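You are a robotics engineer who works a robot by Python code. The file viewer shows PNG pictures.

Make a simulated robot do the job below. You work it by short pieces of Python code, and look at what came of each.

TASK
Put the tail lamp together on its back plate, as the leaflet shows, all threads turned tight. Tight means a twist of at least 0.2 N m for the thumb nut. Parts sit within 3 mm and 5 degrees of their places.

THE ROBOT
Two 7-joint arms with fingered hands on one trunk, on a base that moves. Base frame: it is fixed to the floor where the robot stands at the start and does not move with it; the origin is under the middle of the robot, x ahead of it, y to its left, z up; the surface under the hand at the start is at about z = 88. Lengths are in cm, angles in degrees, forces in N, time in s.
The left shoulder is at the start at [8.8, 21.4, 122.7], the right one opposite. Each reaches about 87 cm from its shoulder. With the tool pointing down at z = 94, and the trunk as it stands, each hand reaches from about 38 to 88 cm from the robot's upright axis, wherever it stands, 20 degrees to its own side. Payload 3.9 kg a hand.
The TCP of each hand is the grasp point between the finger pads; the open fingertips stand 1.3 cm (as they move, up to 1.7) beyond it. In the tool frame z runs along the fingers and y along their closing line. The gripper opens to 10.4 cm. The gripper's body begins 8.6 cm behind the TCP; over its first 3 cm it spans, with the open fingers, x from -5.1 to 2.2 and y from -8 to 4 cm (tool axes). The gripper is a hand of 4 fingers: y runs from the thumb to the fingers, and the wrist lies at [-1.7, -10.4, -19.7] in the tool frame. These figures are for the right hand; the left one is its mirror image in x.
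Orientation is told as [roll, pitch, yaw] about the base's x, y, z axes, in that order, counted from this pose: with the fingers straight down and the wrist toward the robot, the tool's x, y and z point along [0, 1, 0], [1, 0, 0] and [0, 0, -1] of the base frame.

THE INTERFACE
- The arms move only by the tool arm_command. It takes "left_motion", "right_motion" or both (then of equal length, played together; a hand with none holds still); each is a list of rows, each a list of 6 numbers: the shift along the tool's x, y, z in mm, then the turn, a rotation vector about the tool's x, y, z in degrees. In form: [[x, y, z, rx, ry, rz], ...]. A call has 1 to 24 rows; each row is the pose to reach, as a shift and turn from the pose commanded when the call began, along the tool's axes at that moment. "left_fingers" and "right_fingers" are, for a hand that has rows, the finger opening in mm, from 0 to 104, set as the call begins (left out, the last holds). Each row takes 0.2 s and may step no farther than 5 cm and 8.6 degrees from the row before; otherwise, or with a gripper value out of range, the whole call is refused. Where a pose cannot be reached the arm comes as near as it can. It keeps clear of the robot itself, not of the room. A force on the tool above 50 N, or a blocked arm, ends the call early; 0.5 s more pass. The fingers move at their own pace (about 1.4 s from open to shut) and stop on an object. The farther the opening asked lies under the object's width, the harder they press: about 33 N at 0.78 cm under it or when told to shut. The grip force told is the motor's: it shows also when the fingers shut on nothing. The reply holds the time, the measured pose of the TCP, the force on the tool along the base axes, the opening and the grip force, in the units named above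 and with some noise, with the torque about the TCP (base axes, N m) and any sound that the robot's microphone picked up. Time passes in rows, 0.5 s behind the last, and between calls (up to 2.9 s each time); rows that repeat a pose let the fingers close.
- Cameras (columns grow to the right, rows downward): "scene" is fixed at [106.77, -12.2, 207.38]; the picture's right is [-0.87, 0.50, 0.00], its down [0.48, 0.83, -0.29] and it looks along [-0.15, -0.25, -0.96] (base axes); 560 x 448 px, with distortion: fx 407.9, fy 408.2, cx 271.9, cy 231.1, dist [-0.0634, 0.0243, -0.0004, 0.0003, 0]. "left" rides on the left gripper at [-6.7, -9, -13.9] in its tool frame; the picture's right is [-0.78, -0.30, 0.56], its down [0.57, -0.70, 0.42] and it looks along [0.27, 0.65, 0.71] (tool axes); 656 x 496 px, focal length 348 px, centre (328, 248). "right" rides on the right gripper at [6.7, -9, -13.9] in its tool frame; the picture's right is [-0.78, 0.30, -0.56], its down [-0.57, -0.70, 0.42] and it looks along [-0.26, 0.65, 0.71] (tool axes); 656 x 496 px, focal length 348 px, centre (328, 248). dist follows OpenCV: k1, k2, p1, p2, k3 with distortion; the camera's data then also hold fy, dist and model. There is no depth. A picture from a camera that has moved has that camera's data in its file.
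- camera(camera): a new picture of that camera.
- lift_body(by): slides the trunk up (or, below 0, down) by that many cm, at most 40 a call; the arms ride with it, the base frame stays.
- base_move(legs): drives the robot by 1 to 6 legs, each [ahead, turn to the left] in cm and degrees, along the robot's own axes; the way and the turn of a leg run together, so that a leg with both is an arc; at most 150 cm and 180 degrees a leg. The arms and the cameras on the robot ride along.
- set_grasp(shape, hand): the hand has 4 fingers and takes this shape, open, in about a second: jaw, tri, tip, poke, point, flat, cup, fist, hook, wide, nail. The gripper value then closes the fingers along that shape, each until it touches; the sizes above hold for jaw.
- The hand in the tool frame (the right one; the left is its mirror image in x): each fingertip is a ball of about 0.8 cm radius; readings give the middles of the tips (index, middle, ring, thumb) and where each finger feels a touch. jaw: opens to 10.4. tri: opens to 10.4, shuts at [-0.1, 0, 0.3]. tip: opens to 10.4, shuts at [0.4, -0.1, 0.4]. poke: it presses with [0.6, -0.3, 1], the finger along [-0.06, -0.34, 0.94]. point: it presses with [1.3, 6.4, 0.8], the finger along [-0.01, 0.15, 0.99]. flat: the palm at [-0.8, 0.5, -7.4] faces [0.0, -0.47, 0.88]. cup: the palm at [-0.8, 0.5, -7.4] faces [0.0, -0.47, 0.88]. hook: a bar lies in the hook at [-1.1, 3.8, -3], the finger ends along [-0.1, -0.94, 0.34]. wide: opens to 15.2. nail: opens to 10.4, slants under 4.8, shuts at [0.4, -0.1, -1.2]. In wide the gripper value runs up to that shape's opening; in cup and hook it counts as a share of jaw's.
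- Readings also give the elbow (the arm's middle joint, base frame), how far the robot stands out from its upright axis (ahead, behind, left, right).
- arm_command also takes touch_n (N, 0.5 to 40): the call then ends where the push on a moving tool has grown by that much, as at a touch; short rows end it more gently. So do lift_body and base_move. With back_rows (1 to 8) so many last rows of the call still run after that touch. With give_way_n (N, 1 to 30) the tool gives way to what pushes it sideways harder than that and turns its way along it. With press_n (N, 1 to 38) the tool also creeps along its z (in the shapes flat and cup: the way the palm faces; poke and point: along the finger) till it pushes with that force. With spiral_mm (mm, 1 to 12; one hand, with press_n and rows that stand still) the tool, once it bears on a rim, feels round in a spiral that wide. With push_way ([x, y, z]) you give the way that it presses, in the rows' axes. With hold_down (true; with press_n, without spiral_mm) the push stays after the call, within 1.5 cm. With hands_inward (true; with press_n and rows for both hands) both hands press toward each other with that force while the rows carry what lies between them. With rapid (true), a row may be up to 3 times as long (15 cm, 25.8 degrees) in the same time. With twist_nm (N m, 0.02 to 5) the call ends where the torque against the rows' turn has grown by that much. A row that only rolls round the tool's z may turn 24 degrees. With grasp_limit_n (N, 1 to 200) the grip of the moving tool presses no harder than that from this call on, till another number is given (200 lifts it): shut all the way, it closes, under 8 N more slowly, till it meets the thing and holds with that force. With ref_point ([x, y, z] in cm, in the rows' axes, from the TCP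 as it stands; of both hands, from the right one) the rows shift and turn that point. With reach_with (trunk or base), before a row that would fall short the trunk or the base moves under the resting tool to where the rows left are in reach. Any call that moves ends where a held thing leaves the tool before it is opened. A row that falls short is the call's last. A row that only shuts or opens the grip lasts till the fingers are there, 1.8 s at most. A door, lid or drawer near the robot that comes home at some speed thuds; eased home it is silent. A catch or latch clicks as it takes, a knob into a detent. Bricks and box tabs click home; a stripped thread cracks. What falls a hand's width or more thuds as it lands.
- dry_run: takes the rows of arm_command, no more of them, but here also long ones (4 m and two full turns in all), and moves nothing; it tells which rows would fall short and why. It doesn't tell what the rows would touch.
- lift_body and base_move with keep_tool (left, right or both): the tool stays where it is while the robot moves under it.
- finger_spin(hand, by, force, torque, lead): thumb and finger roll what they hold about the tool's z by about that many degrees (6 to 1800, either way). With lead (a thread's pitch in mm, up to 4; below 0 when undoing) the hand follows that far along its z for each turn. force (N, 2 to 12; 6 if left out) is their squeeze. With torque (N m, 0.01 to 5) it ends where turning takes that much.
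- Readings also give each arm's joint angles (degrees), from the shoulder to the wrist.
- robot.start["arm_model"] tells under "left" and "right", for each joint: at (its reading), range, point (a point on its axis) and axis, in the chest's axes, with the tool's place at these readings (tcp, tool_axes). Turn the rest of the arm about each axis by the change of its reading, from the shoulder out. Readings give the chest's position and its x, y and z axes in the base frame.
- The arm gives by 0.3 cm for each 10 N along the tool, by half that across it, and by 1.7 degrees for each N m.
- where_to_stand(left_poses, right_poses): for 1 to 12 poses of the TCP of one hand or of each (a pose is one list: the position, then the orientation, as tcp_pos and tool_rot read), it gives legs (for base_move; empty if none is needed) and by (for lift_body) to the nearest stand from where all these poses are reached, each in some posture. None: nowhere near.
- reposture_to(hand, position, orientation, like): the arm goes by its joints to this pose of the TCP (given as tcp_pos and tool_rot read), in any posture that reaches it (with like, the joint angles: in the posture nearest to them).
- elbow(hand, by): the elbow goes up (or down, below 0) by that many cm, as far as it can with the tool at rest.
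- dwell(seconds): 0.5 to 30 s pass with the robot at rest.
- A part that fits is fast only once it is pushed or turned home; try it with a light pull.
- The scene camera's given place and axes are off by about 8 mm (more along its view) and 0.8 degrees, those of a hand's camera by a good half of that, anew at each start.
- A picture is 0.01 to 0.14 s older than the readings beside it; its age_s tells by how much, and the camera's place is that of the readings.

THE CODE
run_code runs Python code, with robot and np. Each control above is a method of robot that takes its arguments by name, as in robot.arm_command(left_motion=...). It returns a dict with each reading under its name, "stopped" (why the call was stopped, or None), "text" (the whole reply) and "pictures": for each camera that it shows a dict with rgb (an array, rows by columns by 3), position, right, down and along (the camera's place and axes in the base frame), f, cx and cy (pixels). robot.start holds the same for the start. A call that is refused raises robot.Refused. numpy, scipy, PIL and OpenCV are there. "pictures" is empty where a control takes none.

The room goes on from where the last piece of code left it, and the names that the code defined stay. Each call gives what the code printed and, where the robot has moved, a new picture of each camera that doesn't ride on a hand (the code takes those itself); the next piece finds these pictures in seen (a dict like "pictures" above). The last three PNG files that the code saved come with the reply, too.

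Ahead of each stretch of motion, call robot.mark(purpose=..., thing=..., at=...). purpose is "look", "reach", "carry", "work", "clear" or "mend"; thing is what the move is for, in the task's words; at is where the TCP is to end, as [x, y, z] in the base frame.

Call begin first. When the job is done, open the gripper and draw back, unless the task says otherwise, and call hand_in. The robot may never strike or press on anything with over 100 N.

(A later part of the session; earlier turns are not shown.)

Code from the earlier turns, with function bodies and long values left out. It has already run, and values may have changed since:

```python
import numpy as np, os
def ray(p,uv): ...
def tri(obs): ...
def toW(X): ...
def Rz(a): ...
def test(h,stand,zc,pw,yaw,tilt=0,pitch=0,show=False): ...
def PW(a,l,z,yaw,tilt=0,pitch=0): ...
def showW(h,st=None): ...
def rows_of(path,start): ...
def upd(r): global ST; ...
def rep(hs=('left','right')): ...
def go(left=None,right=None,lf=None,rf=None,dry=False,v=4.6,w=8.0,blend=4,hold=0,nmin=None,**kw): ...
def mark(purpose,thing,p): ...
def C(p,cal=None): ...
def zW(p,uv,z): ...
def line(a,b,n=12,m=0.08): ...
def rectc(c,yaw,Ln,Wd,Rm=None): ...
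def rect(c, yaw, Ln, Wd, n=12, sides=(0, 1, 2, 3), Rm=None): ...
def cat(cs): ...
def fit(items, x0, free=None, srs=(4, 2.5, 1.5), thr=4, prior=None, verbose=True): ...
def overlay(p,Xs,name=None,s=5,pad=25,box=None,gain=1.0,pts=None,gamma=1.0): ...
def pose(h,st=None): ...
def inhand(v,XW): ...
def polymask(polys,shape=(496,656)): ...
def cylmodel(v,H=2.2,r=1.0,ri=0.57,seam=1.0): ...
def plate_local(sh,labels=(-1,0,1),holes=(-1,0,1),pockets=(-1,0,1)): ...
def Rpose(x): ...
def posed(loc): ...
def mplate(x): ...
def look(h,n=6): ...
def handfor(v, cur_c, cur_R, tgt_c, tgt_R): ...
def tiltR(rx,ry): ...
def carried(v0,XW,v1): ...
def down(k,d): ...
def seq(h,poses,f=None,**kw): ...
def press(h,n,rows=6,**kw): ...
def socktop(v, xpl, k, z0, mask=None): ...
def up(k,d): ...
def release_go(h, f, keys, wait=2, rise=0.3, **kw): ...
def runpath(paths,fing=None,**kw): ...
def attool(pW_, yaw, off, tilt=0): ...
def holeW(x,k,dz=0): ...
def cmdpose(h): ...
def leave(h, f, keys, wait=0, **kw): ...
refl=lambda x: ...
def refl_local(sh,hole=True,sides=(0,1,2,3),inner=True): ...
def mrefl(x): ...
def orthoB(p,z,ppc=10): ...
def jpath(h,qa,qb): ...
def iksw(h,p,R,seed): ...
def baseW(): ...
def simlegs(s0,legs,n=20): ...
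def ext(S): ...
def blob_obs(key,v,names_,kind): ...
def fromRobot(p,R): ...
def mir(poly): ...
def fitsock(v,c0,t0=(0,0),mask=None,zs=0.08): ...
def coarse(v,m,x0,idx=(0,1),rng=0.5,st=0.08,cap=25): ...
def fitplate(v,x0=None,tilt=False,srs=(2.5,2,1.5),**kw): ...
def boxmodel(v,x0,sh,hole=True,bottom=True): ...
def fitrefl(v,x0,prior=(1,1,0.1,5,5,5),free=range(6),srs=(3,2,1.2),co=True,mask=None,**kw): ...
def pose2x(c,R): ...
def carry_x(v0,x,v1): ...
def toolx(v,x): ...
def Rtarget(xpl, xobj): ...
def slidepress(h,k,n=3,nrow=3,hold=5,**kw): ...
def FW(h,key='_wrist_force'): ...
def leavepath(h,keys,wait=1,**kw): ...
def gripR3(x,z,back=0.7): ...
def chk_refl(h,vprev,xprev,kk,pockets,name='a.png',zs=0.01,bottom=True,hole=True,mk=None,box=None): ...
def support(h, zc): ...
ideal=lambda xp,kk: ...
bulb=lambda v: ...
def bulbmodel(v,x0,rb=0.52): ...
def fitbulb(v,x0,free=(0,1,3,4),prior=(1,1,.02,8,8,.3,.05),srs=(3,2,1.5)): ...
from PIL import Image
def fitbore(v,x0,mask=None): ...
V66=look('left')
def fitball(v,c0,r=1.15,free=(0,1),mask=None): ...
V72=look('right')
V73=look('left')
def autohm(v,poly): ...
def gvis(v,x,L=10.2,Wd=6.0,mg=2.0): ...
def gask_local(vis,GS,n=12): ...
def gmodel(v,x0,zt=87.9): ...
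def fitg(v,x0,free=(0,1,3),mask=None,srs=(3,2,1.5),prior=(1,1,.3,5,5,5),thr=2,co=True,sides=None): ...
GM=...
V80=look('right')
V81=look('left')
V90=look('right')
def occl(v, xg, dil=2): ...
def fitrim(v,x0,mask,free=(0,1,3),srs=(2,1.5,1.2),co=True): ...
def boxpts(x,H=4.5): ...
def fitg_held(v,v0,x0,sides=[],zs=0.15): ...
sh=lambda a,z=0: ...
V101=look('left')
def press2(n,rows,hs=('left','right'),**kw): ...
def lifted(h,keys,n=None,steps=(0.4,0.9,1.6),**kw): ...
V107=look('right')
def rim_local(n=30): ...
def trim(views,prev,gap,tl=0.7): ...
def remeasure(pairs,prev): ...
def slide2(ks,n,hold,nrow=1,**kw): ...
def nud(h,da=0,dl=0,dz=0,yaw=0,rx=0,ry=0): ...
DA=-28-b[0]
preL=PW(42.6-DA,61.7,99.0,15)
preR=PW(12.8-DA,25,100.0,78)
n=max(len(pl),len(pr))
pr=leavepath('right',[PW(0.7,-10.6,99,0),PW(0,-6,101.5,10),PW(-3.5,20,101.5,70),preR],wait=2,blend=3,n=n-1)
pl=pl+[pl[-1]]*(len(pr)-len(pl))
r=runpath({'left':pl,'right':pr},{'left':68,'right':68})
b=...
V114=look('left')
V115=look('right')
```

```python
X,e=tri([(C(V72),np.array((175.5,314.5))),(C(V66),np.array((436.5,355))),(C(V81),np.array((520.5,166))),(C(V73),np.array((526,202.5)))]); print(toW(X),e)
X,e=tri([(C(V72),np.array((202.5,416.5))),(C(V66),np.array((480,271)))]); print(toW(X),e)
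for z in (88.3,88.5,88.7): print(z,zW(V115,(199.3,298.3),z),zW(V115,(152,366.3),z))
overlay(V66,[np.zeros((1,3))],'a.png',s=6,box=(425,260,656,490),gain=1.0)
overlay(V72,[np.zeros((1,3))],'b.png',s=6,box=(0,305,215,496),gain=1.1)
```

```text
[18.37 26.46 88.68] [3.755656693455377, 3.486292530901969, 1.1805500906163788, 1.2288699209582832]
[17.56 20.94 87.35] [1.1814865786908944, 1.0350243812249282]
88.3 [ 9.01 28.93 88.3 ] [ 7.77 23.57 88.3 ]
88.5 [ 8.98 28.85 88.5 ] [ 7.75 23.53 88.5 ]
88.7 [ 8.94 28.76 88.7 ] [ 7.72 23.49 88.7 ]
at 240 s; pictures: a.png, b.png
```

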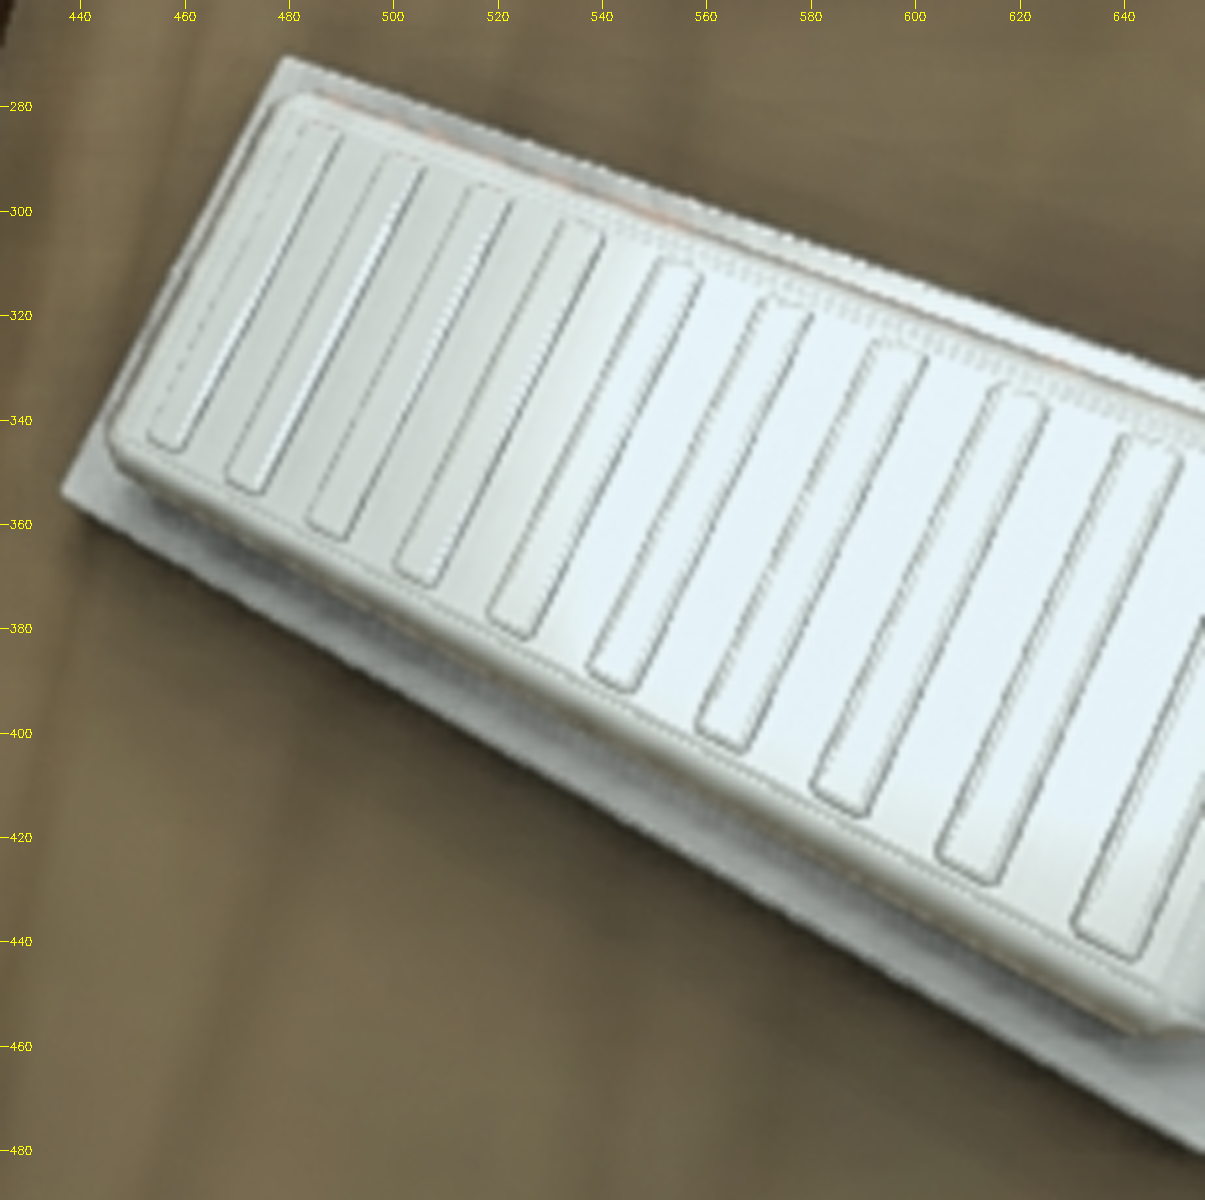

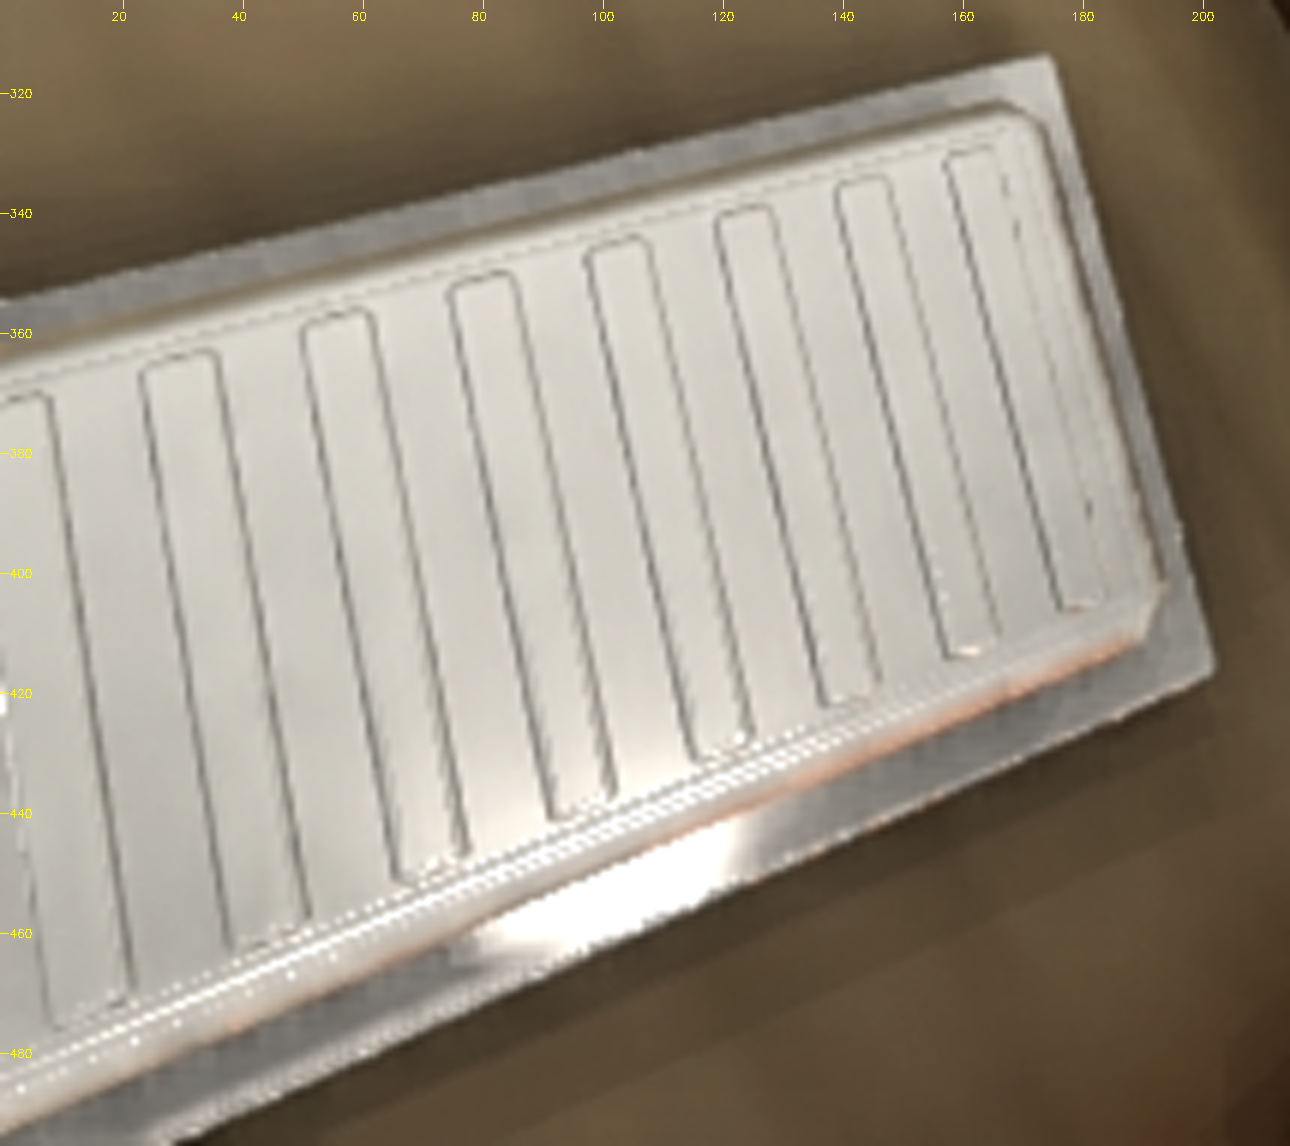

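```python
X,e=tri([(C(V66),np.array((436.5,354))),(C(V81),np.array((520.5,166))),(C(V73),np.array((526,202.5)))]); print('left only',toW(X),e)
X,e=tri([(C(V72),np.array((174.8,313.5))),(C(V80),np.array((172.5,301)))]); 
zf=88.65; Rm=Rz(-12.8)
def loc(v,u,z): return Rm.T@(zW(v,u,z))
A=loc(V81,(520.5,166),zf); B=loc(V81,(537.7,160.5),zf); print('ledge',A-B)
# height of a line that lies d inside the flange edge
def hgt(v,u,A,d):
    zs=np.linspace(88.5,90.5,201); y=np.array([loc(v,u,z)[1] for z in zs]); return zs[np.argmin(abs(y-(A[1]-d)))]-zf
A2=loc(V81,(600,190.3),zf); print(A2-A)
for nm,u,d in (('base',(600,173),None),('side top',(600,163.5),0.5),('dash',(600,155.5),0.8)):
    if d is None: print(nm,(A2-loc(V81,u,zf))[1])
    else: print(nm,hgt(V81,u,A2,d))
print('flange thickness',hgt(V81,(600,193.5),A2,0))
Rm=Rz(-3); A3=loc(V107,(50,33),zf); print('orange base',(A3-loc(V107,(50,23),zf))[1])
def hgt2(v,u,A,d):
    zs=np.linspace(88.,90.5,251); y=np.array([loc(v,u,z)[1] for z in zs]); return zs[np.argmin(abs(y-(A[1]+d)))]-zf
print('side top',hgt2(V107,(50,13.5),A3,0.5),'thick',hgt2(V107,(50,35.3),A3,0), 'shadow',hgt2(V107,(50,42),A3,0.3))
for v,us in ((V72,[(174.8,313.5),(202,415.8)]),(V66,[(479.8,270.3),(436.3,353.8)])):
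    for z in (88.4,88.65): print(z,np.linalg.norm(zW(v,us[0],z)-zW(v,us[1],z)),zW(v,us[0],z))
overlay(V101,[np.zeros((1,3))],'a.png',s=5,box=(350,380,640,496),gain=1.0)
overlay(V114,[np.zeros((1,3))],'b.png',s=7,box=(325,280,495,430),gain=1.6)
```

```text
left only [18.22 26.62 88.99] [0.5408617695935262, 0.3794951732763628, 0.25155182595871795]
ledge [0.62 0.57 0.  ]
[-4.02  0.18  0.  ]
base 0.8725962466286958
side top 1.3699999999999903
dash 1.509999999999991
flange thickness -0.15000000000000568
orange base -0.6830783809353278
side top 0.9699999999999989 thick -0.19000000000001194 shadow -0.6500000000000057
88.4 5.450035544127629 [18.59 26.42 88.4 ]
88.65 5.380615871570934 [18.5  26.39 88.65]
88.4 5.457370824892556 [17.21 21.26 88.4 ]
88.65 5.38981203378236 [17.13 21.35 88.65]
at 240 s; pictures: a.png, b.png
```

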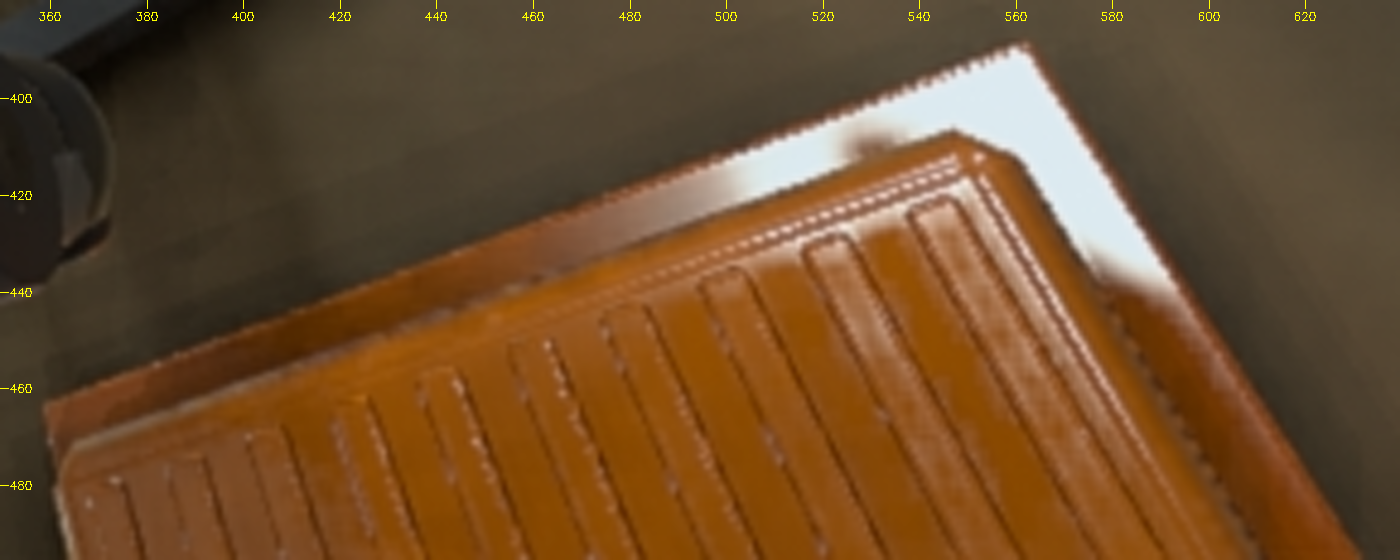

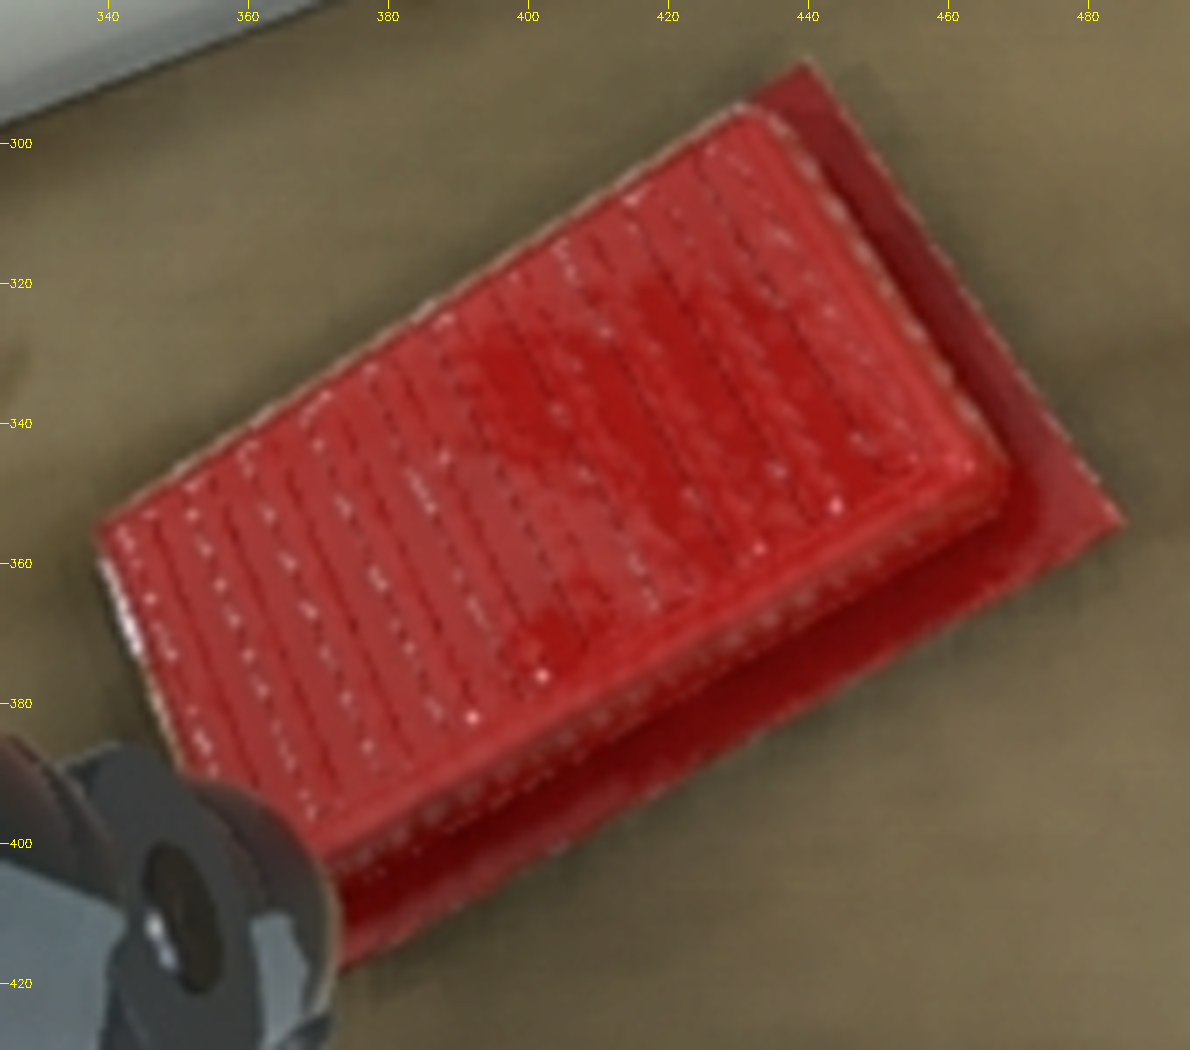

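```python
LS=[9.6,5.4,8.4,4.2,1.2,0.3]
def lens_local(o,LS,fixed=None,n=16):
    L,Wd,L2,W2,H,r=LS
    X,T=rect([0,0,0],0,L,Wd,n*2)
    if fixed is None:
        # flange points that the raised part hides
        vis=np.ones(len(X),bool)
        for z in np.linspace(0.05,H,14):
            Q=X+(o-X)*(z/o[2]); ins=r-np.sqrt(max(r*r-max(z-(H-r),0)**2,0))
            vis&=~((abs(Q[:,0])<L2/2-ins+0.12)&(abs(Q[:,1])<W2/2-ins+0.12))
        sides=[]
        for ax,sg in ((1,1),(1,-1),(0,1),(0,-1)):
            half=(W2 if ax==1 else L2)/2; fl=(Wd if ax==1 else L)/2
            d=sg*o[ax]
            if d<half-r:
                th=np.arctan2(half-r-d,o[2]-H); e=half-r+r*np.cos(th)+(H-r+r*np.sin(th))*np.tan(th)
                if e>fl+0.1: sides.append((ax,sg))
        fixed=(vis,sides)
    vis,sides=fixed; cs=[(X[vis],T[vis])]
    for ax,sg in sides:
        half=(W2 if ax==1 else L2)/2; oth=(L2 if ax==1 else W2)/2-0.5
        th=np.arctan2(half-r-sg*o[ax],o[2]-H); y=sg*(half-r+r*np.cos(th)); z=H-r+r*np.sin(th)
        a=np.array([-oth,y,z]); b=np.array([oth,y,z])
        if ax==0: a=a[[1,0,2]]; b=b[[1,0,2]]
        cs.append(line(a,b,n))
    return cat(cs),fixed
def fitl(v,x0,free=(0,1,3),mask=None,srs=(3,2,1.5),prior=(1,1,.3,5,5,5),thr=3,co=True):
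    keep=v.get('mask')
    if mask is not None: v['mask']=mask
    o=Rpose(x0).T@(toW(C(v)['position'])-np.array(x0[:3]))
    m=posed(lens_local(o,LS)[0])
    if co: x0=coarse(v,m,x0)
    x=fit([(v,m)],x0,free=free,srs=srs,thr=thr,prior=prior); v['mask']=keep
    return x,m
TM={'left':polymask([[(0,0),(335,200),(335,270),(300,292),(275,320),(300,352),(322,383),(350,386),(376,408),(378,460),(0,495)]])}; TM['right']=TM['left'][:,::-1]
TM['right']=TM['right']|polymask([[(256,395),(290,380),(300,440),(256,440)]])
xw,m1=fitl(V115,[13.05,25.1,88.6,-12.8,0,0],mask=TM['right'])
print(zW(V114,(440,288),88.6),zW(V114,(485.5,354),88.6))
xr_,m2=fitl(V114,[42.6,61.7,88.6,105,0,0],mask=TM['left'])
ims=[overlay(V115,[m1(xw)[0]],None,s=4,box=(140,280,320,440)),overlay(V114,[m2(xr_)[0]],None,s=4,box=(320,270,500,430),gain=1.5)]
Image.fromarray(np.hstack(ims)).save('o.png')
```

```text
fit [12.982, 25.001, 88.6, -13.416, 0.0, 0.0] n [102] med px 0.18
[46.74 57.76 88.6 ] [41.53 56.24 88.6 ]
fit [42.787, 61.685, 88.6, 105.848, 0.0, 0.0] n [109] med px 0.34
at 240 s; pictures: o.png
```

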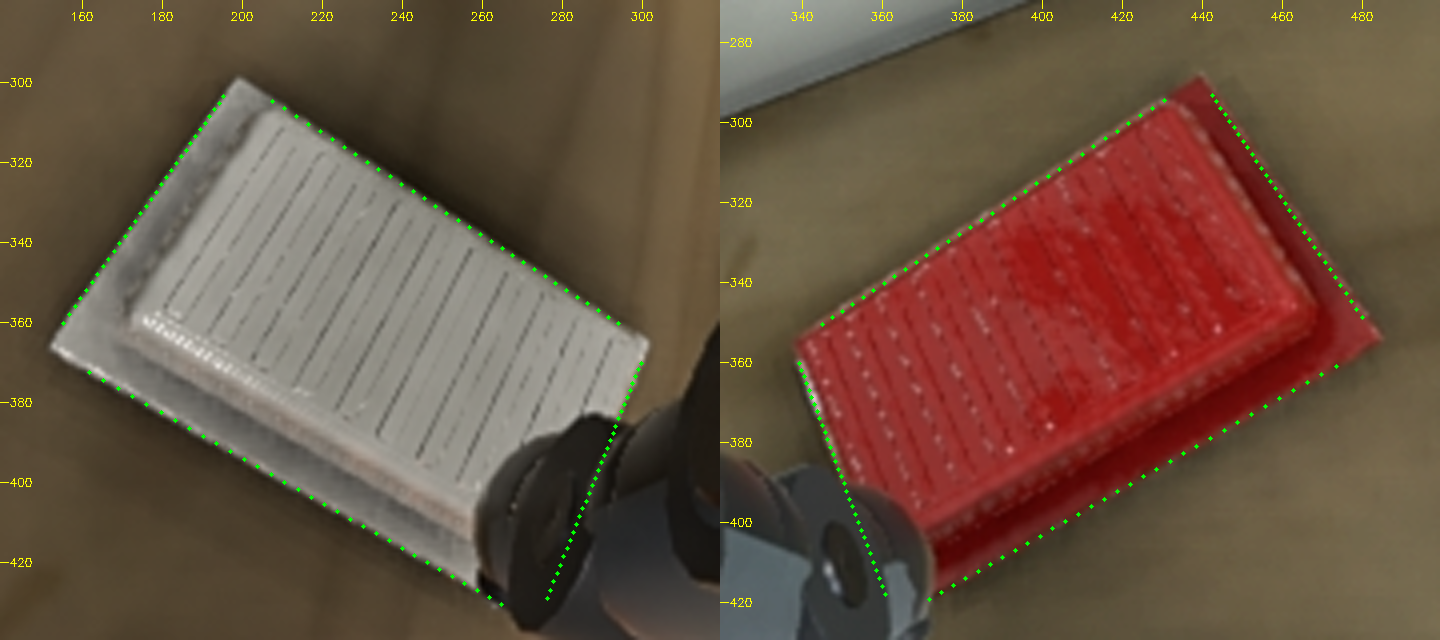

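```python
print('bezel end',zW(V114,(333,472),93.42),zW(V114,(486,452),93.42))
def ontoolplane(v,u,P,xo=0):
    o,d=ray(C(v),np.array(u,float)); p,R=P; n=R[:,0]; t=((p+n*xo-o)@n)/(d@n); return R.T@(o+t*d-p)
PRv=V90['tcp']
for u in [(283,157),(279,150),(270,137),(262,128),(250,119),(238,109),(228,103),(200,92)]: print(u,ontoolplane(V101,u,PRv))
overlay(V101,[np.zeros((1,3))],'o.png',s=6,box=(110,70,310,200),gain=1.3)
```

```text
bezel end [36.23 65.26 93.42] [36.27 56.89 93.42]
(283, 157) [ 0.   -5.26  0.99]
(279, 150) [-0.   -5.48  0.19]
(270, 137) [-0.   -5.78 -1.31]
(262, 128) [-0.   -5.87 -2.4 ]
(250, 119) [-0.   -5.73 -3.67]
(238, 109) [ 0.   -5.65 -4.92]
(228, 103) [-0.   -5.46 -5.79]
(200, 92) [-0.   -4.63 -7.77]
at 240 s; pictures: o.png
```

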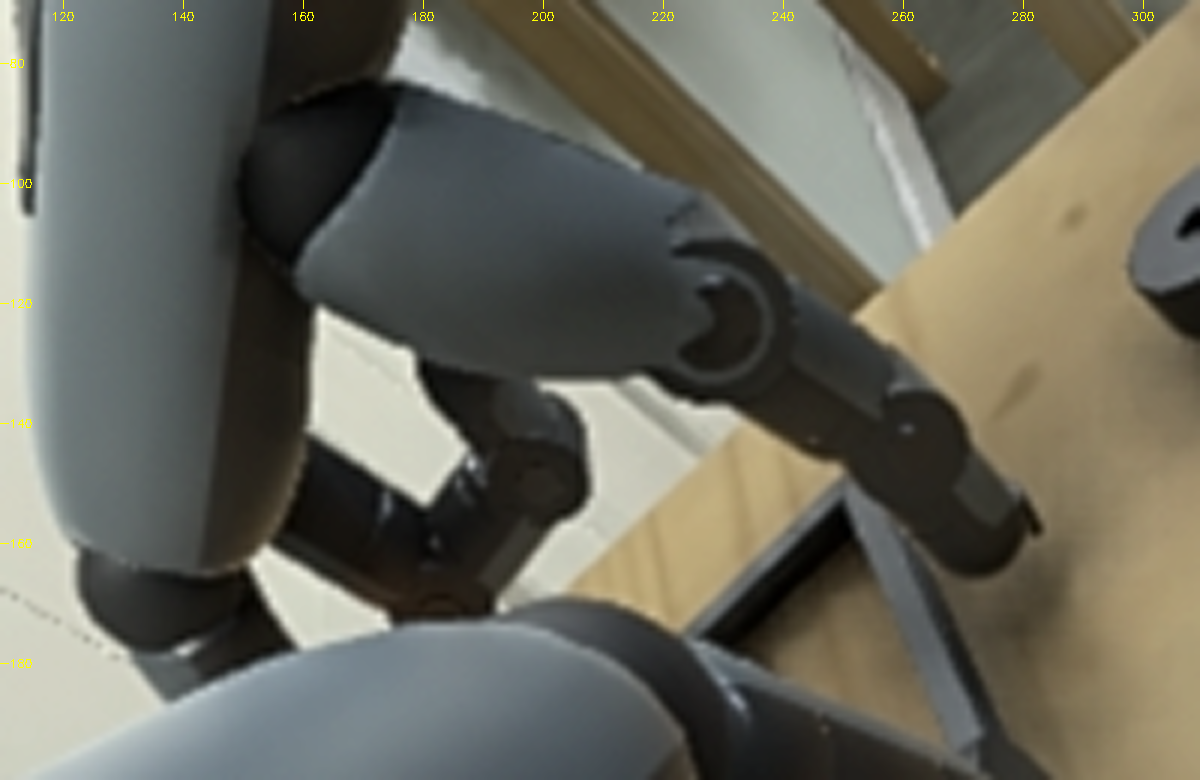

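```python
kL=attool(xr_[:3],xr_[3]-90,(0.03,-0.03,1.75)); kR=attool(xw[:3],xw[3]+90,(-0.03,-0.03,1.75))
go(left=[up(kL,3),kL],right=[up(kR,3),kR],v=3,blend=1,dry=True)
mark('reach','lenses',kR)
go(left=[up(kL,3),kL],right=[up(kR,3),kR],v=3,blend=1,lf=56,rf=56,hold=1)
rep()
V116=look('left'); V117=look('right')
xr116,m1=fitl(V116,xr_,mask=GM['left'],free=(0,1,2,3),prior=(1,1,.15,5,5,5)); print(inhand(V116,xr116[:3]))
xw117,m2=fitl(V117,xw,mask=GM['right'],free=(0,1,2,3),prior=(1,1,.15,5,5,5)); print(inhand(V117,xw117[:3]))
Image.fromarray(np.hstack([overlay(V116,[m1(xr116)[0]],None,s=3,box=(230,210,470,460),gain=1.4),overlay(V117,[m2(xw117)[0]],None,s=3,box=(170,210,410,460),gain=1.1)])).save('o.png')
```

```text
5 rows: every row is in reach
left fingertips at the last pose, as now bent (base frame): [[121.8, -83.6, 90.1], [124.0, -83.5, 90.1], [125.5, -78.4, 95.9], [122.2, -75.1, 90.2]]
right fingertips at the last pose, as now bent (base frame): [[96.5, -44.0, 90.1], [95.6, -46.0, 90.1], [90.3, -45.7, 95.9], [88.3, -41.5, 90.2]]
t 241.8 stopped None
left W [42.46 61.78 90.4 ] rpy [ 0.06  0.01 15.52] F [0.0, 0.2, 0.1] T [-0.01, -0.01, 0.03] gap 5.58 grip 0.0
   q [52.7, 61.8, -72.5, 63.3, 60.3, -35.0, 45.7] elbow [ -1.3   58.49 121.62] tips [[-0.95, 3.61, 0.36], [1.07, 3.55, 0.42], [2.99, -0.68, -5.34], [-0.02, -3.77, 0.33]]
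right W [12.89 25.08 90.44] rpy [ 0.15  0.09 76.48] F [0.0, -0.8, -1.0] T [0.0, 0.0, 0.04] gap 5.59 grip 0.0
   q [31.0, 26.2, -60.1, 114.2, 41.3, -64.9, -1.2] elbow [ -4.15 -16.02 105.38] tips [[1.04, 3.58, 0.48], [-1.12, 3.63, 0.36], [-3.0, -0.66, -5.29], [-0.04, -3.67, 0.3]]
left joints allow a turn about the tool's z of: [10.0, -70.0]
right joints allow a turn about the tool's z of: [90.0, -190.0]
fit [42.694, 61.719, 88.936, 106.097, 0.0, 0.0] n [61] med px 0.22
[[-0.12  0.21  1.46]]
fit [13.06, 24.924, 88.6, -13.272, 0.0, 0.0] n [50] med px 0.11
[[-0.21 -0.11  1.84]]
at 242 s; pictures: scene, o.png
```

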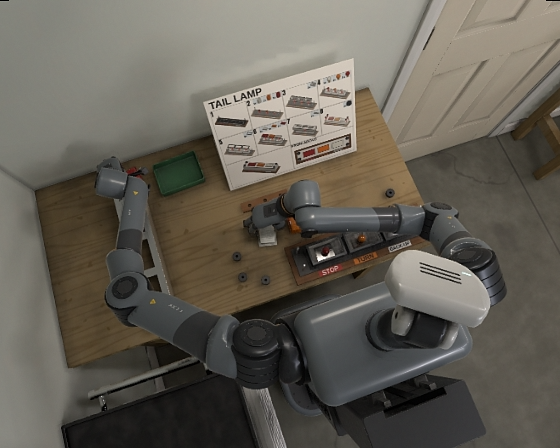

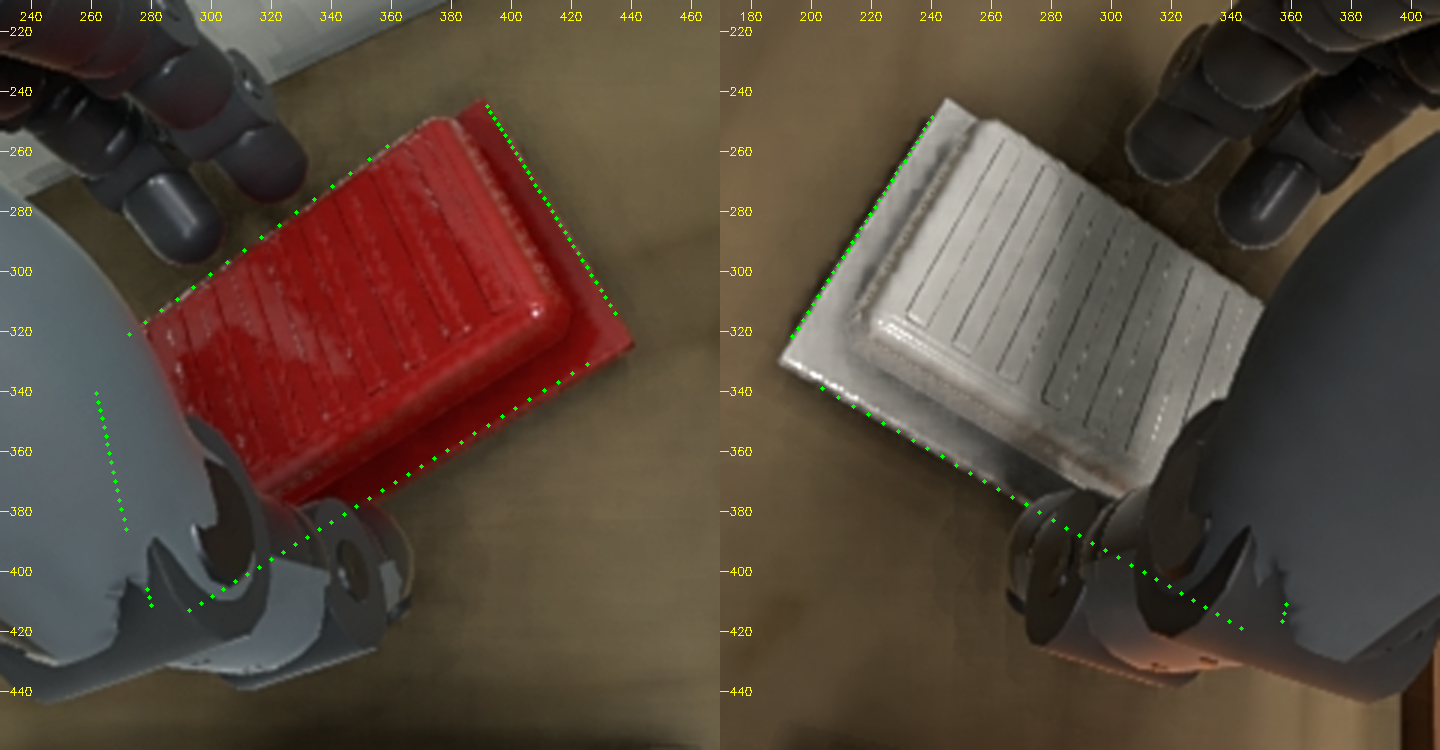

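```python
def seg(a,b,n,m=0.12):
    a=np.array(a,float); b=np.array(b,float); d=(b-a)/np.linalg.norm(b-a); t=np.linspace(0,1,n)[:,None]
    return (a+d*m)*(1-t)+(b-d*m)*t,np.tile(d,(n,1))
def lens_local(o,LS,fixed=None,n=20):
    L,Wd,L2,W2,H,r=LS; k=rectc([0,0,0],0,L,Wd)
    X,T=cat([seg(k[i],k[(i+1)%4],int(np.linalg.norm(k[i]-k[(i+1)%4])/0.17)) for i in range(4)])
    if fixed is None:
        vis=np.ones(len(X),bool)
        for z in np.linspace(0.05,H,14):
            Q=X+(o-X)*(z/o[2]); ins=r-np.sqrt(max(r*r-max(z-(H-r),0)**2,0))
            vis&=~((abs(Q[:,0])<L2/2-ins+0.1)&(abs(Q[:,1])<W2/2-ins+0.1))
        sides=[]
        for ax,sg in ((1,1),(1,-1),(0,1),(0,-1)):
            half=(W2 if ax==1 else L2)/2; fl=(Wd if ax==1 else L)/2; d=sg*o[ax]
            if d<half-r:
                th=np.arctan2(half-r-d,o[2]-H); e=half-r+r*np.cos(th)+(H-r+r*np.sin(th))*np.tan(th)
                if e>fl-0.02: sides.append((ax,sg))
        fixed=(vis,sides)
    vis,sides=fixed; cs=[(X[vis],T[vis])]
    for ax,sg in sides:
        half=(W2 if ax==1 else L2)/2; oth=(L2 if ax==1 else W2)/2-0.4
        th=np.arctan2(half-r-sg*o[ax],o[2]-H); y=sg*(half-r+r*np.cos(th)); z=H-r+r*np.sin(th)
        a=np.array([-oth,y,z]); b=np.array([oth,y,z])
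        if ax==0: a=a[[1,0,2]]; b=b[[1,0,2]]
        cs.append(seg(a,b,n if ax==0 else 2*n))
    return cat(cs),fixed
res=[]
for v,x0,mk in ((V117,xw117,GM['right']),(V115,xw,TM['right']),(V116,[42.85,61.8,88.6,106,0,0],GM['left']),(V114,xr_,TM['left'])):
    x0=np.array(x0,float); o=Rpose(x0).T@(toW(C(v)['position'])-x0[:3]); L0=[9.6,5.4,8.4,4.2,1.35,0.3]; fx=lens_local(o,L0)[1]
    m=(lambda o,fx: lambda x: posed(lens_local(o,[9.6,5.4,8.4,4.2,x[6],0.3],fx)[0])(x[:6]))(o,fx)
    v['mask']=mk; x=fit([(v,m)],[*x0,1.35],free=(0,1,2,3,6),srs=(2.5,2,1.5),thr=3); res.append((v,m,x)); print(inhand(v,x[:3]))
Image.fromarray(np.hstack([overlay(res[2][0],[res[2][1](res[2][2])[0]],None,s=4,box=(270,230,450,400),gain=1.4),overlay(res[0][0],[res[0][1](res[0][2])[0]],None,s=4,box=(180,230,360,400),gain=1.1)])).save('o.png')
```

```text
fit [13.019, 24.846, 88.838, -13.387, 0.0, 0.0, 1.378] n [96] med px 0.18
[[-0.18 -0.2   1.6 ]]
fit [12.97, 24.98, 88.683, -13.44, 0.0, 0.0, 1.35] n [146] med px 0.17
[[-0.49 -0.11 11.12]]
fit [42.884, 61.853, 88.386, 105.901, 0.0, 0.0, 1.469] n [100] med px 0.25
[[-0.04  0.43  2.01]]
fit [42.783, 61.664, 88.643, 105.983, 0.0, 0.0, 1.35] n [83] med px 0.24
[[-0.23  0.41 10.12]]
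at 242 s; pictures: o.png
```

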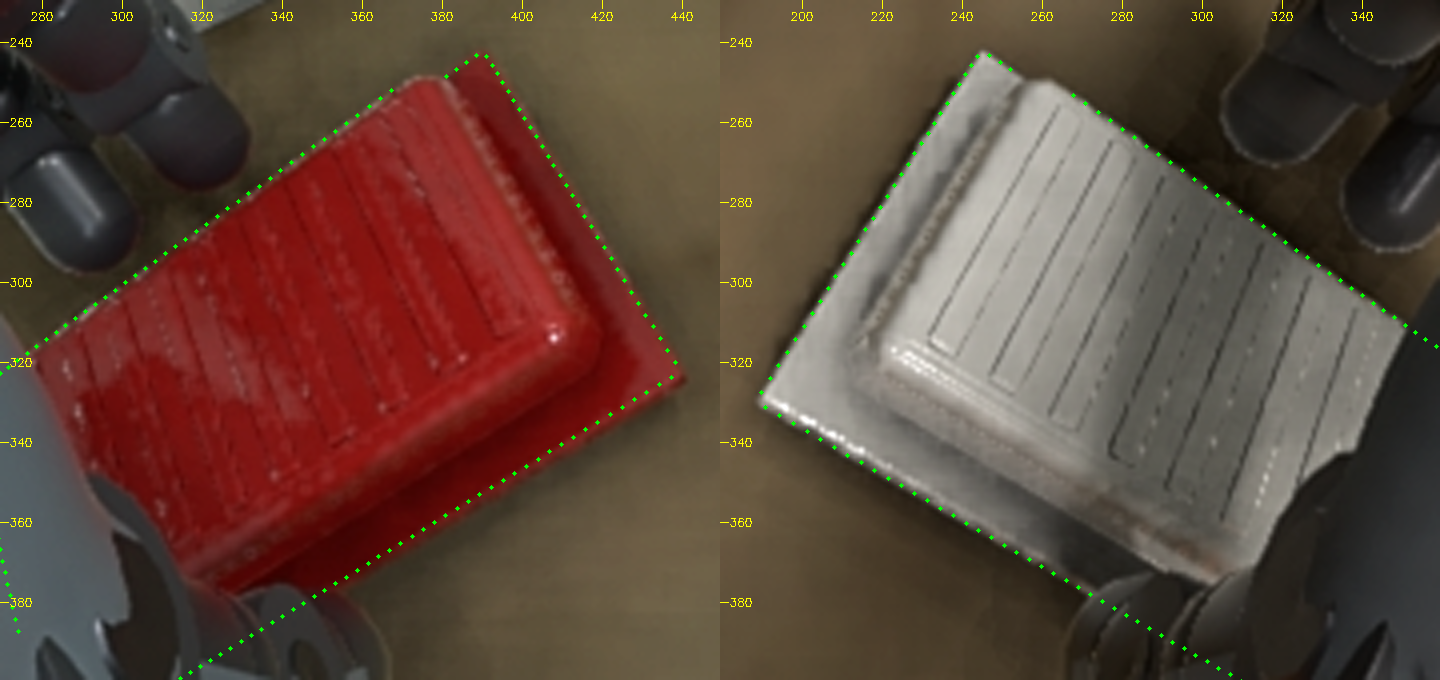

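```python
LS=[9.6,5.4,8.4,4.2,1.38,0.3]
_ll=lens_local
def lens_local(o,LS,fixed=None,n=20):
    (X,T),fx=_ll(o,LS,fixed,n); X=X.copy(); L,Wd=LS[:2]; fl=abs(X[:,2])<1e-6
    near=fl&(((abs(abs(X[:,1])-Wd/2)<1e-4)&(np.sign(X[:,1])*o[1]>Wd/2))|((abs(abs(X[:,0])-L/2)<1e-4)&(np.sign(X[:,0])*o[0]>L/2)))
    X[near,2]=-0.17
    return (X,T),fx
xr116,m1=fitl(V116,[42.83,61.8,88.6,106,0,0],mask=GM['left'],free=(0,1,2,3),prior=(1,1,.05,5,5,5),co=False,srs=(1.5,1.2)); iL=inhand(V116,xr116[:3])[0]
xw117,m2=fitl(V117,xw117,mask=GM['right'],free=(0,1,2,3),prior=(1,1,.05,5,5,5),co=False,srs=(1.5,1.2)); iR=inhand(V117,xw117[:3])[0]
print(iL,iR)
pL=pose('left'); pR=pose('right')
kL=(pL[0]+pL[1]@np.array([iL[0]-0.03,iL[1]+0.03,1.8-1.47]),Rz(xr116[3]-90-showW('left')[1][2])@pL[1])
kR=(pR[0]+pR[1]@np.array([iR[0]+0.03,iR[1]+0.05,1.82-1.47]),Rz(xw117[3]+90-showW('right')[1][2])@pR[1])
go(left=[kL],right=[kR],v=1.0)
press2(3,5,left_fingers=0,right_fingers=0,grasp_limit_n=6)
rep()
V118=look('left'); V119=look('right')
xr118,m1=fitl(V118,xr116,mask=GM['left'],free=(0,1,2,3),prior=(1,1,.05,5,5,5),srs=(2,1.5,1.2)); print(inhand(V118,xr118[:3]))
xw119,m2=fitl(V119,xw117,mask=GM['right'],free=(0,1,2,3),prior=(1,1,.05,5,5,5),srs=(2,1.5,1.2)); print(inhand(V119,xw119[:3]))
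Image.fromarray(np.hstack([overlay(V118,[m1(xr118)[0]],None,s=4,box=(270,220,450,400),gain=1.4),overlay(V119,[m2(xw119)[0]],None,s=4,box=(180,220,360,400),gain=1.1)])).save('o.png')
```

```text
fit [42.761, 61.804, 88.643, 106.003, 0.0, 0.0] n [100] med px 0.23
fit [13.077, 24.951, 88.675, -13.307, 0.0, 0.0] n [92] med px 0.12
[-0.06  0.3   1.76] [-0.22 -0.08  1.77]
t 245.1 stopped None
left W [42.86 61.47 90.06] rpy [ 0.04 -0.16 16.09] F [-0.5, -0.2, 3.6] T [-0.02, -0.02, 0.02] gap 4.02 grip 6.3
   q [53.0, 60.2, -72.6, 61.0, 60.3, -34.8, 45.5] elbow [ -0.91  57.88 121.12] tips [[-0.84, 2.69, 0.42], [1.06, 2.74, 0.36], [3.02, -0.63, -6.34], [-0.05, -2.98, 0.34]]
right W [13.01 24.96 90.12] rpy [ 0.05  0.06 76.54] F [0.5, -0.6, 3.2] T [0.02, 0.0, 0.01] gap 3.96 grip 6.1
   q [30.7, 26.4, -60.2, 113.6, 41.3, -64.2, -1.7] elbow [ -4.24 -16.33 105.61] tips [[0.89, 2.62, 0.3], [-1.15, 2.64, 0.41], [-3.0, -0.68, -6.43], [-0.01, -2.99, 0.32]]
left_mean force: [0.08, 0.67, 2.94]
left_touch: [[-0.93, 2.04, 0.37], [0.67, 2.52, 1.17], -, [0.01, -2.26, 0.29]]
right_mean force: [-0.3, -0.81, 2.9]
right_touch: [[0.88, 2.03, 0.29], [-1.09, 1.96, 0.37], -, [-0.01, -2.36, 0.29]]
left joints allow a turn about the tool's z of: [10.0, -60.0]
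right joints allow a turn about the tool's z of: [90.0, -190.0]
fit [42.773, 61.56, 88.659, 106.713, 0.0, 0.0] n [96] med px 0.29
[[ 0.11 -0.06  1.4 ]]
fit [13.013, 24.797, 88.765, -13.948, 0.0, 0.0] n [96] med px 0.19
[[-0.05 -0.15  1.35]]
at 245 s; pictures: scene, o.png
```

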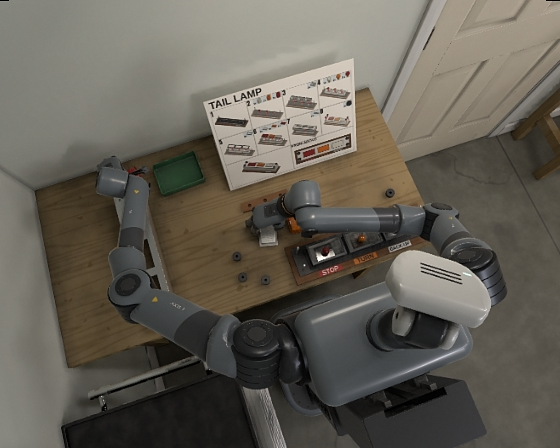

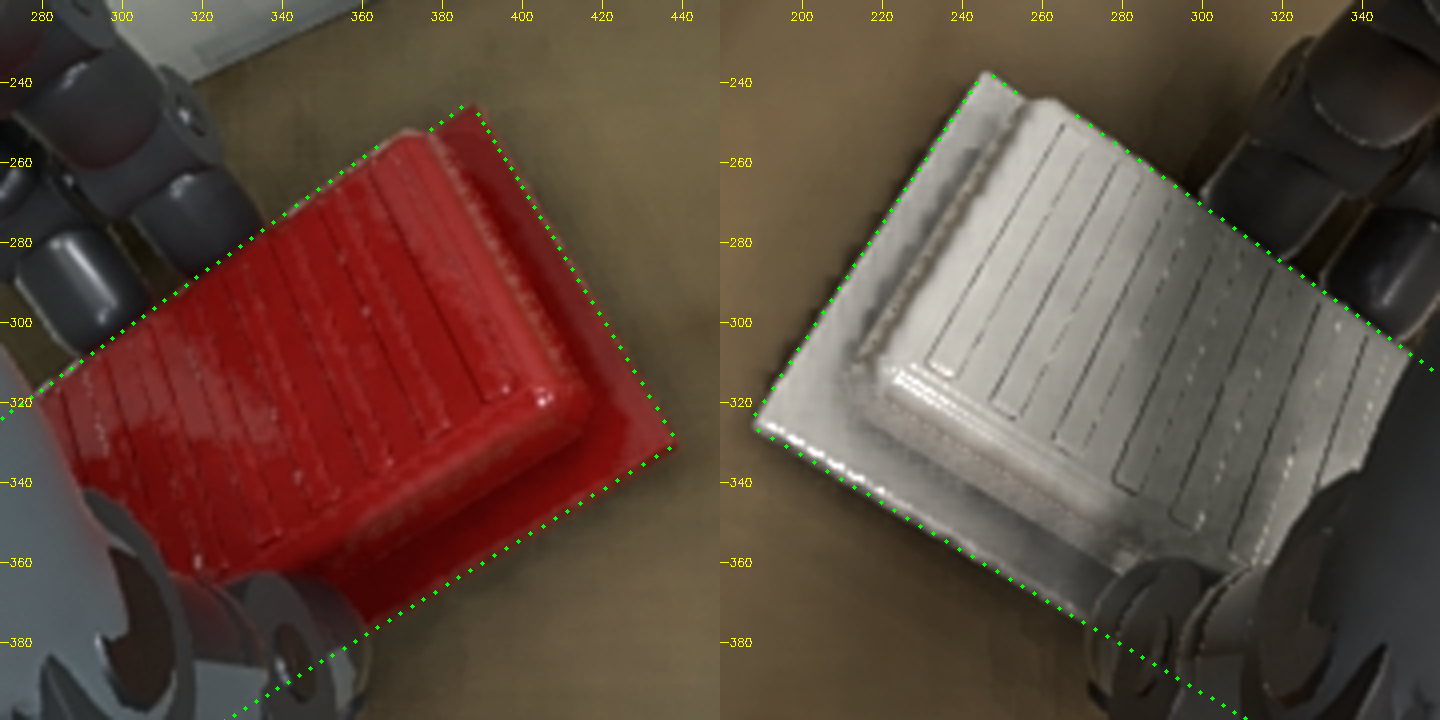

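```python
print({h:[j['range'] for j in robot.start['arm_model'][h]['joints']] if isinstance(robot.start['arm_model'][h],dict) and 'joints' in robot.start['arm_model'][h] else robot.start['arm_model'][h] for h in ('left',)})
for a in (-45,-42,-40):
    print('base',a)
    for h,p,y in (('left',(16.3,60.9,91.5),-89.5),('left',(16.3,60.9,100),-89.5),('left',(16.3,60.9,91.5),90.5),('left',(0.6,0.4,94),0),('left',(0.6,11.4,96.4),0),('right',(0.6,-10.6,96.4),0),('right',(0.6,0.4,96.4),0),('right',(13.8,15,90),87)):
        print('  ',h,p,y,test(h,(a,15,0),127.7,p,y))
```

```text
{'left': {'at': [120.06, 33.75, -79.42, 66.66, -91.55, 84.06, -120.57], 'range': [[-66.0, 170.0], [-23.0, 147.0], [-147.0, 147.0], [2.0, 144.0], [-164.0, 164.0], [-115.0, 115.0], [-172.0, 172.0]], 'point': [[6.98, 15.38, 0.01], [8.76, 21.42, 2.95], [15.95, 22.55, 7.66], [33.19, 22.24, 18.68], [40.37, 14.43, 22.58], [46.96, -8.54, 24.54], [50.27, -8.54, 20.15]], 'axis': [[0.0, -0.9554, -0.2954], [-0.5011, -0.2556, 0.8268], [-0.8295, -0.1305, -0.5431], [0.5379, 0.0753, -0.8396], [-0.4668, 0.856, -0.2222], [0.6872, 0.5093, 0.5181], [-0.602, -0.0001, 0.7985]], 'slides': [False, False, False, False, False, False, False], 'tcp': [57.41, -10.22, 4.89], 'tool_axes': [[-0.0006, 1.0, -0.0004], [1.0, 0.0006, 0.0002], [0.0002, -0.0004, -1.0]]}}
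base -45
   left (16.3, 60.9, 91.5) -89.5 ep 0.9 er 3.1 mg 19 q [  58   45  -30   21   91  -92 -110] el [-13  52 121]
   left (16.3, 60.9, 100) -89.5 ep 0.2 er 0.5 mg 14 q [  65   48  -30   21   92 -101 -106] el [-12  52 125]
   left (16.3, 60.9, 91.5) 90.5 ep 0.0 er 0.0 mg 27 q [ 38   4  26  60 -45 -87  76] el [-17  38 107]
   left (0.6, 0.4, 94) 0 ep 0.0 er 0.0 mg 19 q [ 51  11 -78 101  14 -96  93] el [-14  37 110]
   left (0.6, 11.4, 96.4) 0 ep 0.0 er 0.0 mg 17 q [ 17   8 -54 115 -13 -98  56] el [-27  38 101]
   right (0.6, -10.6, 96.4) 0 ep 0.0 er 0.0 mg 7 q [-10  43 -15 137  17 -78  37] el [-40 -26 106]
   right (0.6, 0.4, 96.4) 0 ep 0.0 er 0.0 mg 11 q [ -2  21 -30 133  -4 -89  36] el [-37 -16 100]
   right (13.8, 15, 90) 87 ep 0.0 er 0.0 mg 56 q [ 54  33 -59  81  87 -58 -43] el [-12 -17 115]
base -42
   left (16.3, 60.9, 91.5) -89.5 ep 0.0 er 0.0 mg 22 q [  53   51  -38   31  103  -93 -107] el [-12  55 120]
   left (16.3, 60.9, 100) -89.5 ep 0.0 er 0.0 mg 21 q [ 55  64 -45  49 115 -94 -96] el [-15  59 124]
   left (16.3, 60.9, 91.5) 90.5 ep 0.0 er 0.0 mg 25 q [ 32   3  23  70 -43 -90  74] el [-17  38 105]
   left (0.6, 0.4, 94) 0 ep 0.0 er 0.0 mg 17 q [ 54  13 -83 106  17 -98  99] el [-10  37 111]
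   left (0.6, 11.4, 96.4) 0 ep 0.0 er 0.0 mg 17 q [  8   3 -54 117 -23 -98  50] el [-29  36  99]
   right (0.6, -10.6, 96.4) 0 ep 0.0 er 0.0 mg 4 q [-16  22 -11 140   8 -84  20] el [-41 -18 101]
   right (0.6, 0.4, 96.4) 0 ep 0.0 er 0.0 mg 7 q [ -9  17 -31 137 -10 -89  32] el [-37 -14 100]
   right (13.8, 15, 90) 87 ep 0.0 er 0.0 mg 54 q [ 50  37 -58  90  83 -57 -38] el [-11 -19 114]
base -40
   left (16.3, 60.9, 91.5) -89.5 ep 0.0 er 0.0 mg 26 q [  45   59  -39   47  110  -89 -101] el [-14  59 120]
   left (16.3, 60.9, 100) -89.5 ep 0.0 er 0.0 mg 23 q [ 49  70 -43  58 117 -92 -93] el [-15  61 124]
   left (16.3, 60.9, 91.5) 90.5 ep 0.0 er 0.0 mg 23 q [ 28   2  21  76 -42 -92  73] el [-16  38 103]
   left (0.6, 0.4, 94) 0 ep 0.0 er 0.0 mg 14 q [  51   11  -82  108   13 -101   98] el [ -9  37 110]
   left (0.6, 11.4, 96.4) 0 ep 0.0 er 0.0 mg 18 q [  3   1 -56 119 -28 -97  48] el [-30  35  99]
   right (0.6, -10.6, 96.4) 0 ep 0.0 er 0.0 mg 1 q [-20  16 -10 143   4 -84  14] el [-41 -14 101]
   right (0.6, 0.4, 96.4) 0 ep 0.0 er 0.0 mg 5 q [-16   8 -31 139 -17 -88  23] el [-39 -10  99]
   right (13.8, 15, 90) 87 ep 0.0 er 0.0 mg 49 q [ 48  39 -59  95  81 -56 -34] el [-10 -20 114]
at 245 s; pictures: none, as the robot has not moved
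```

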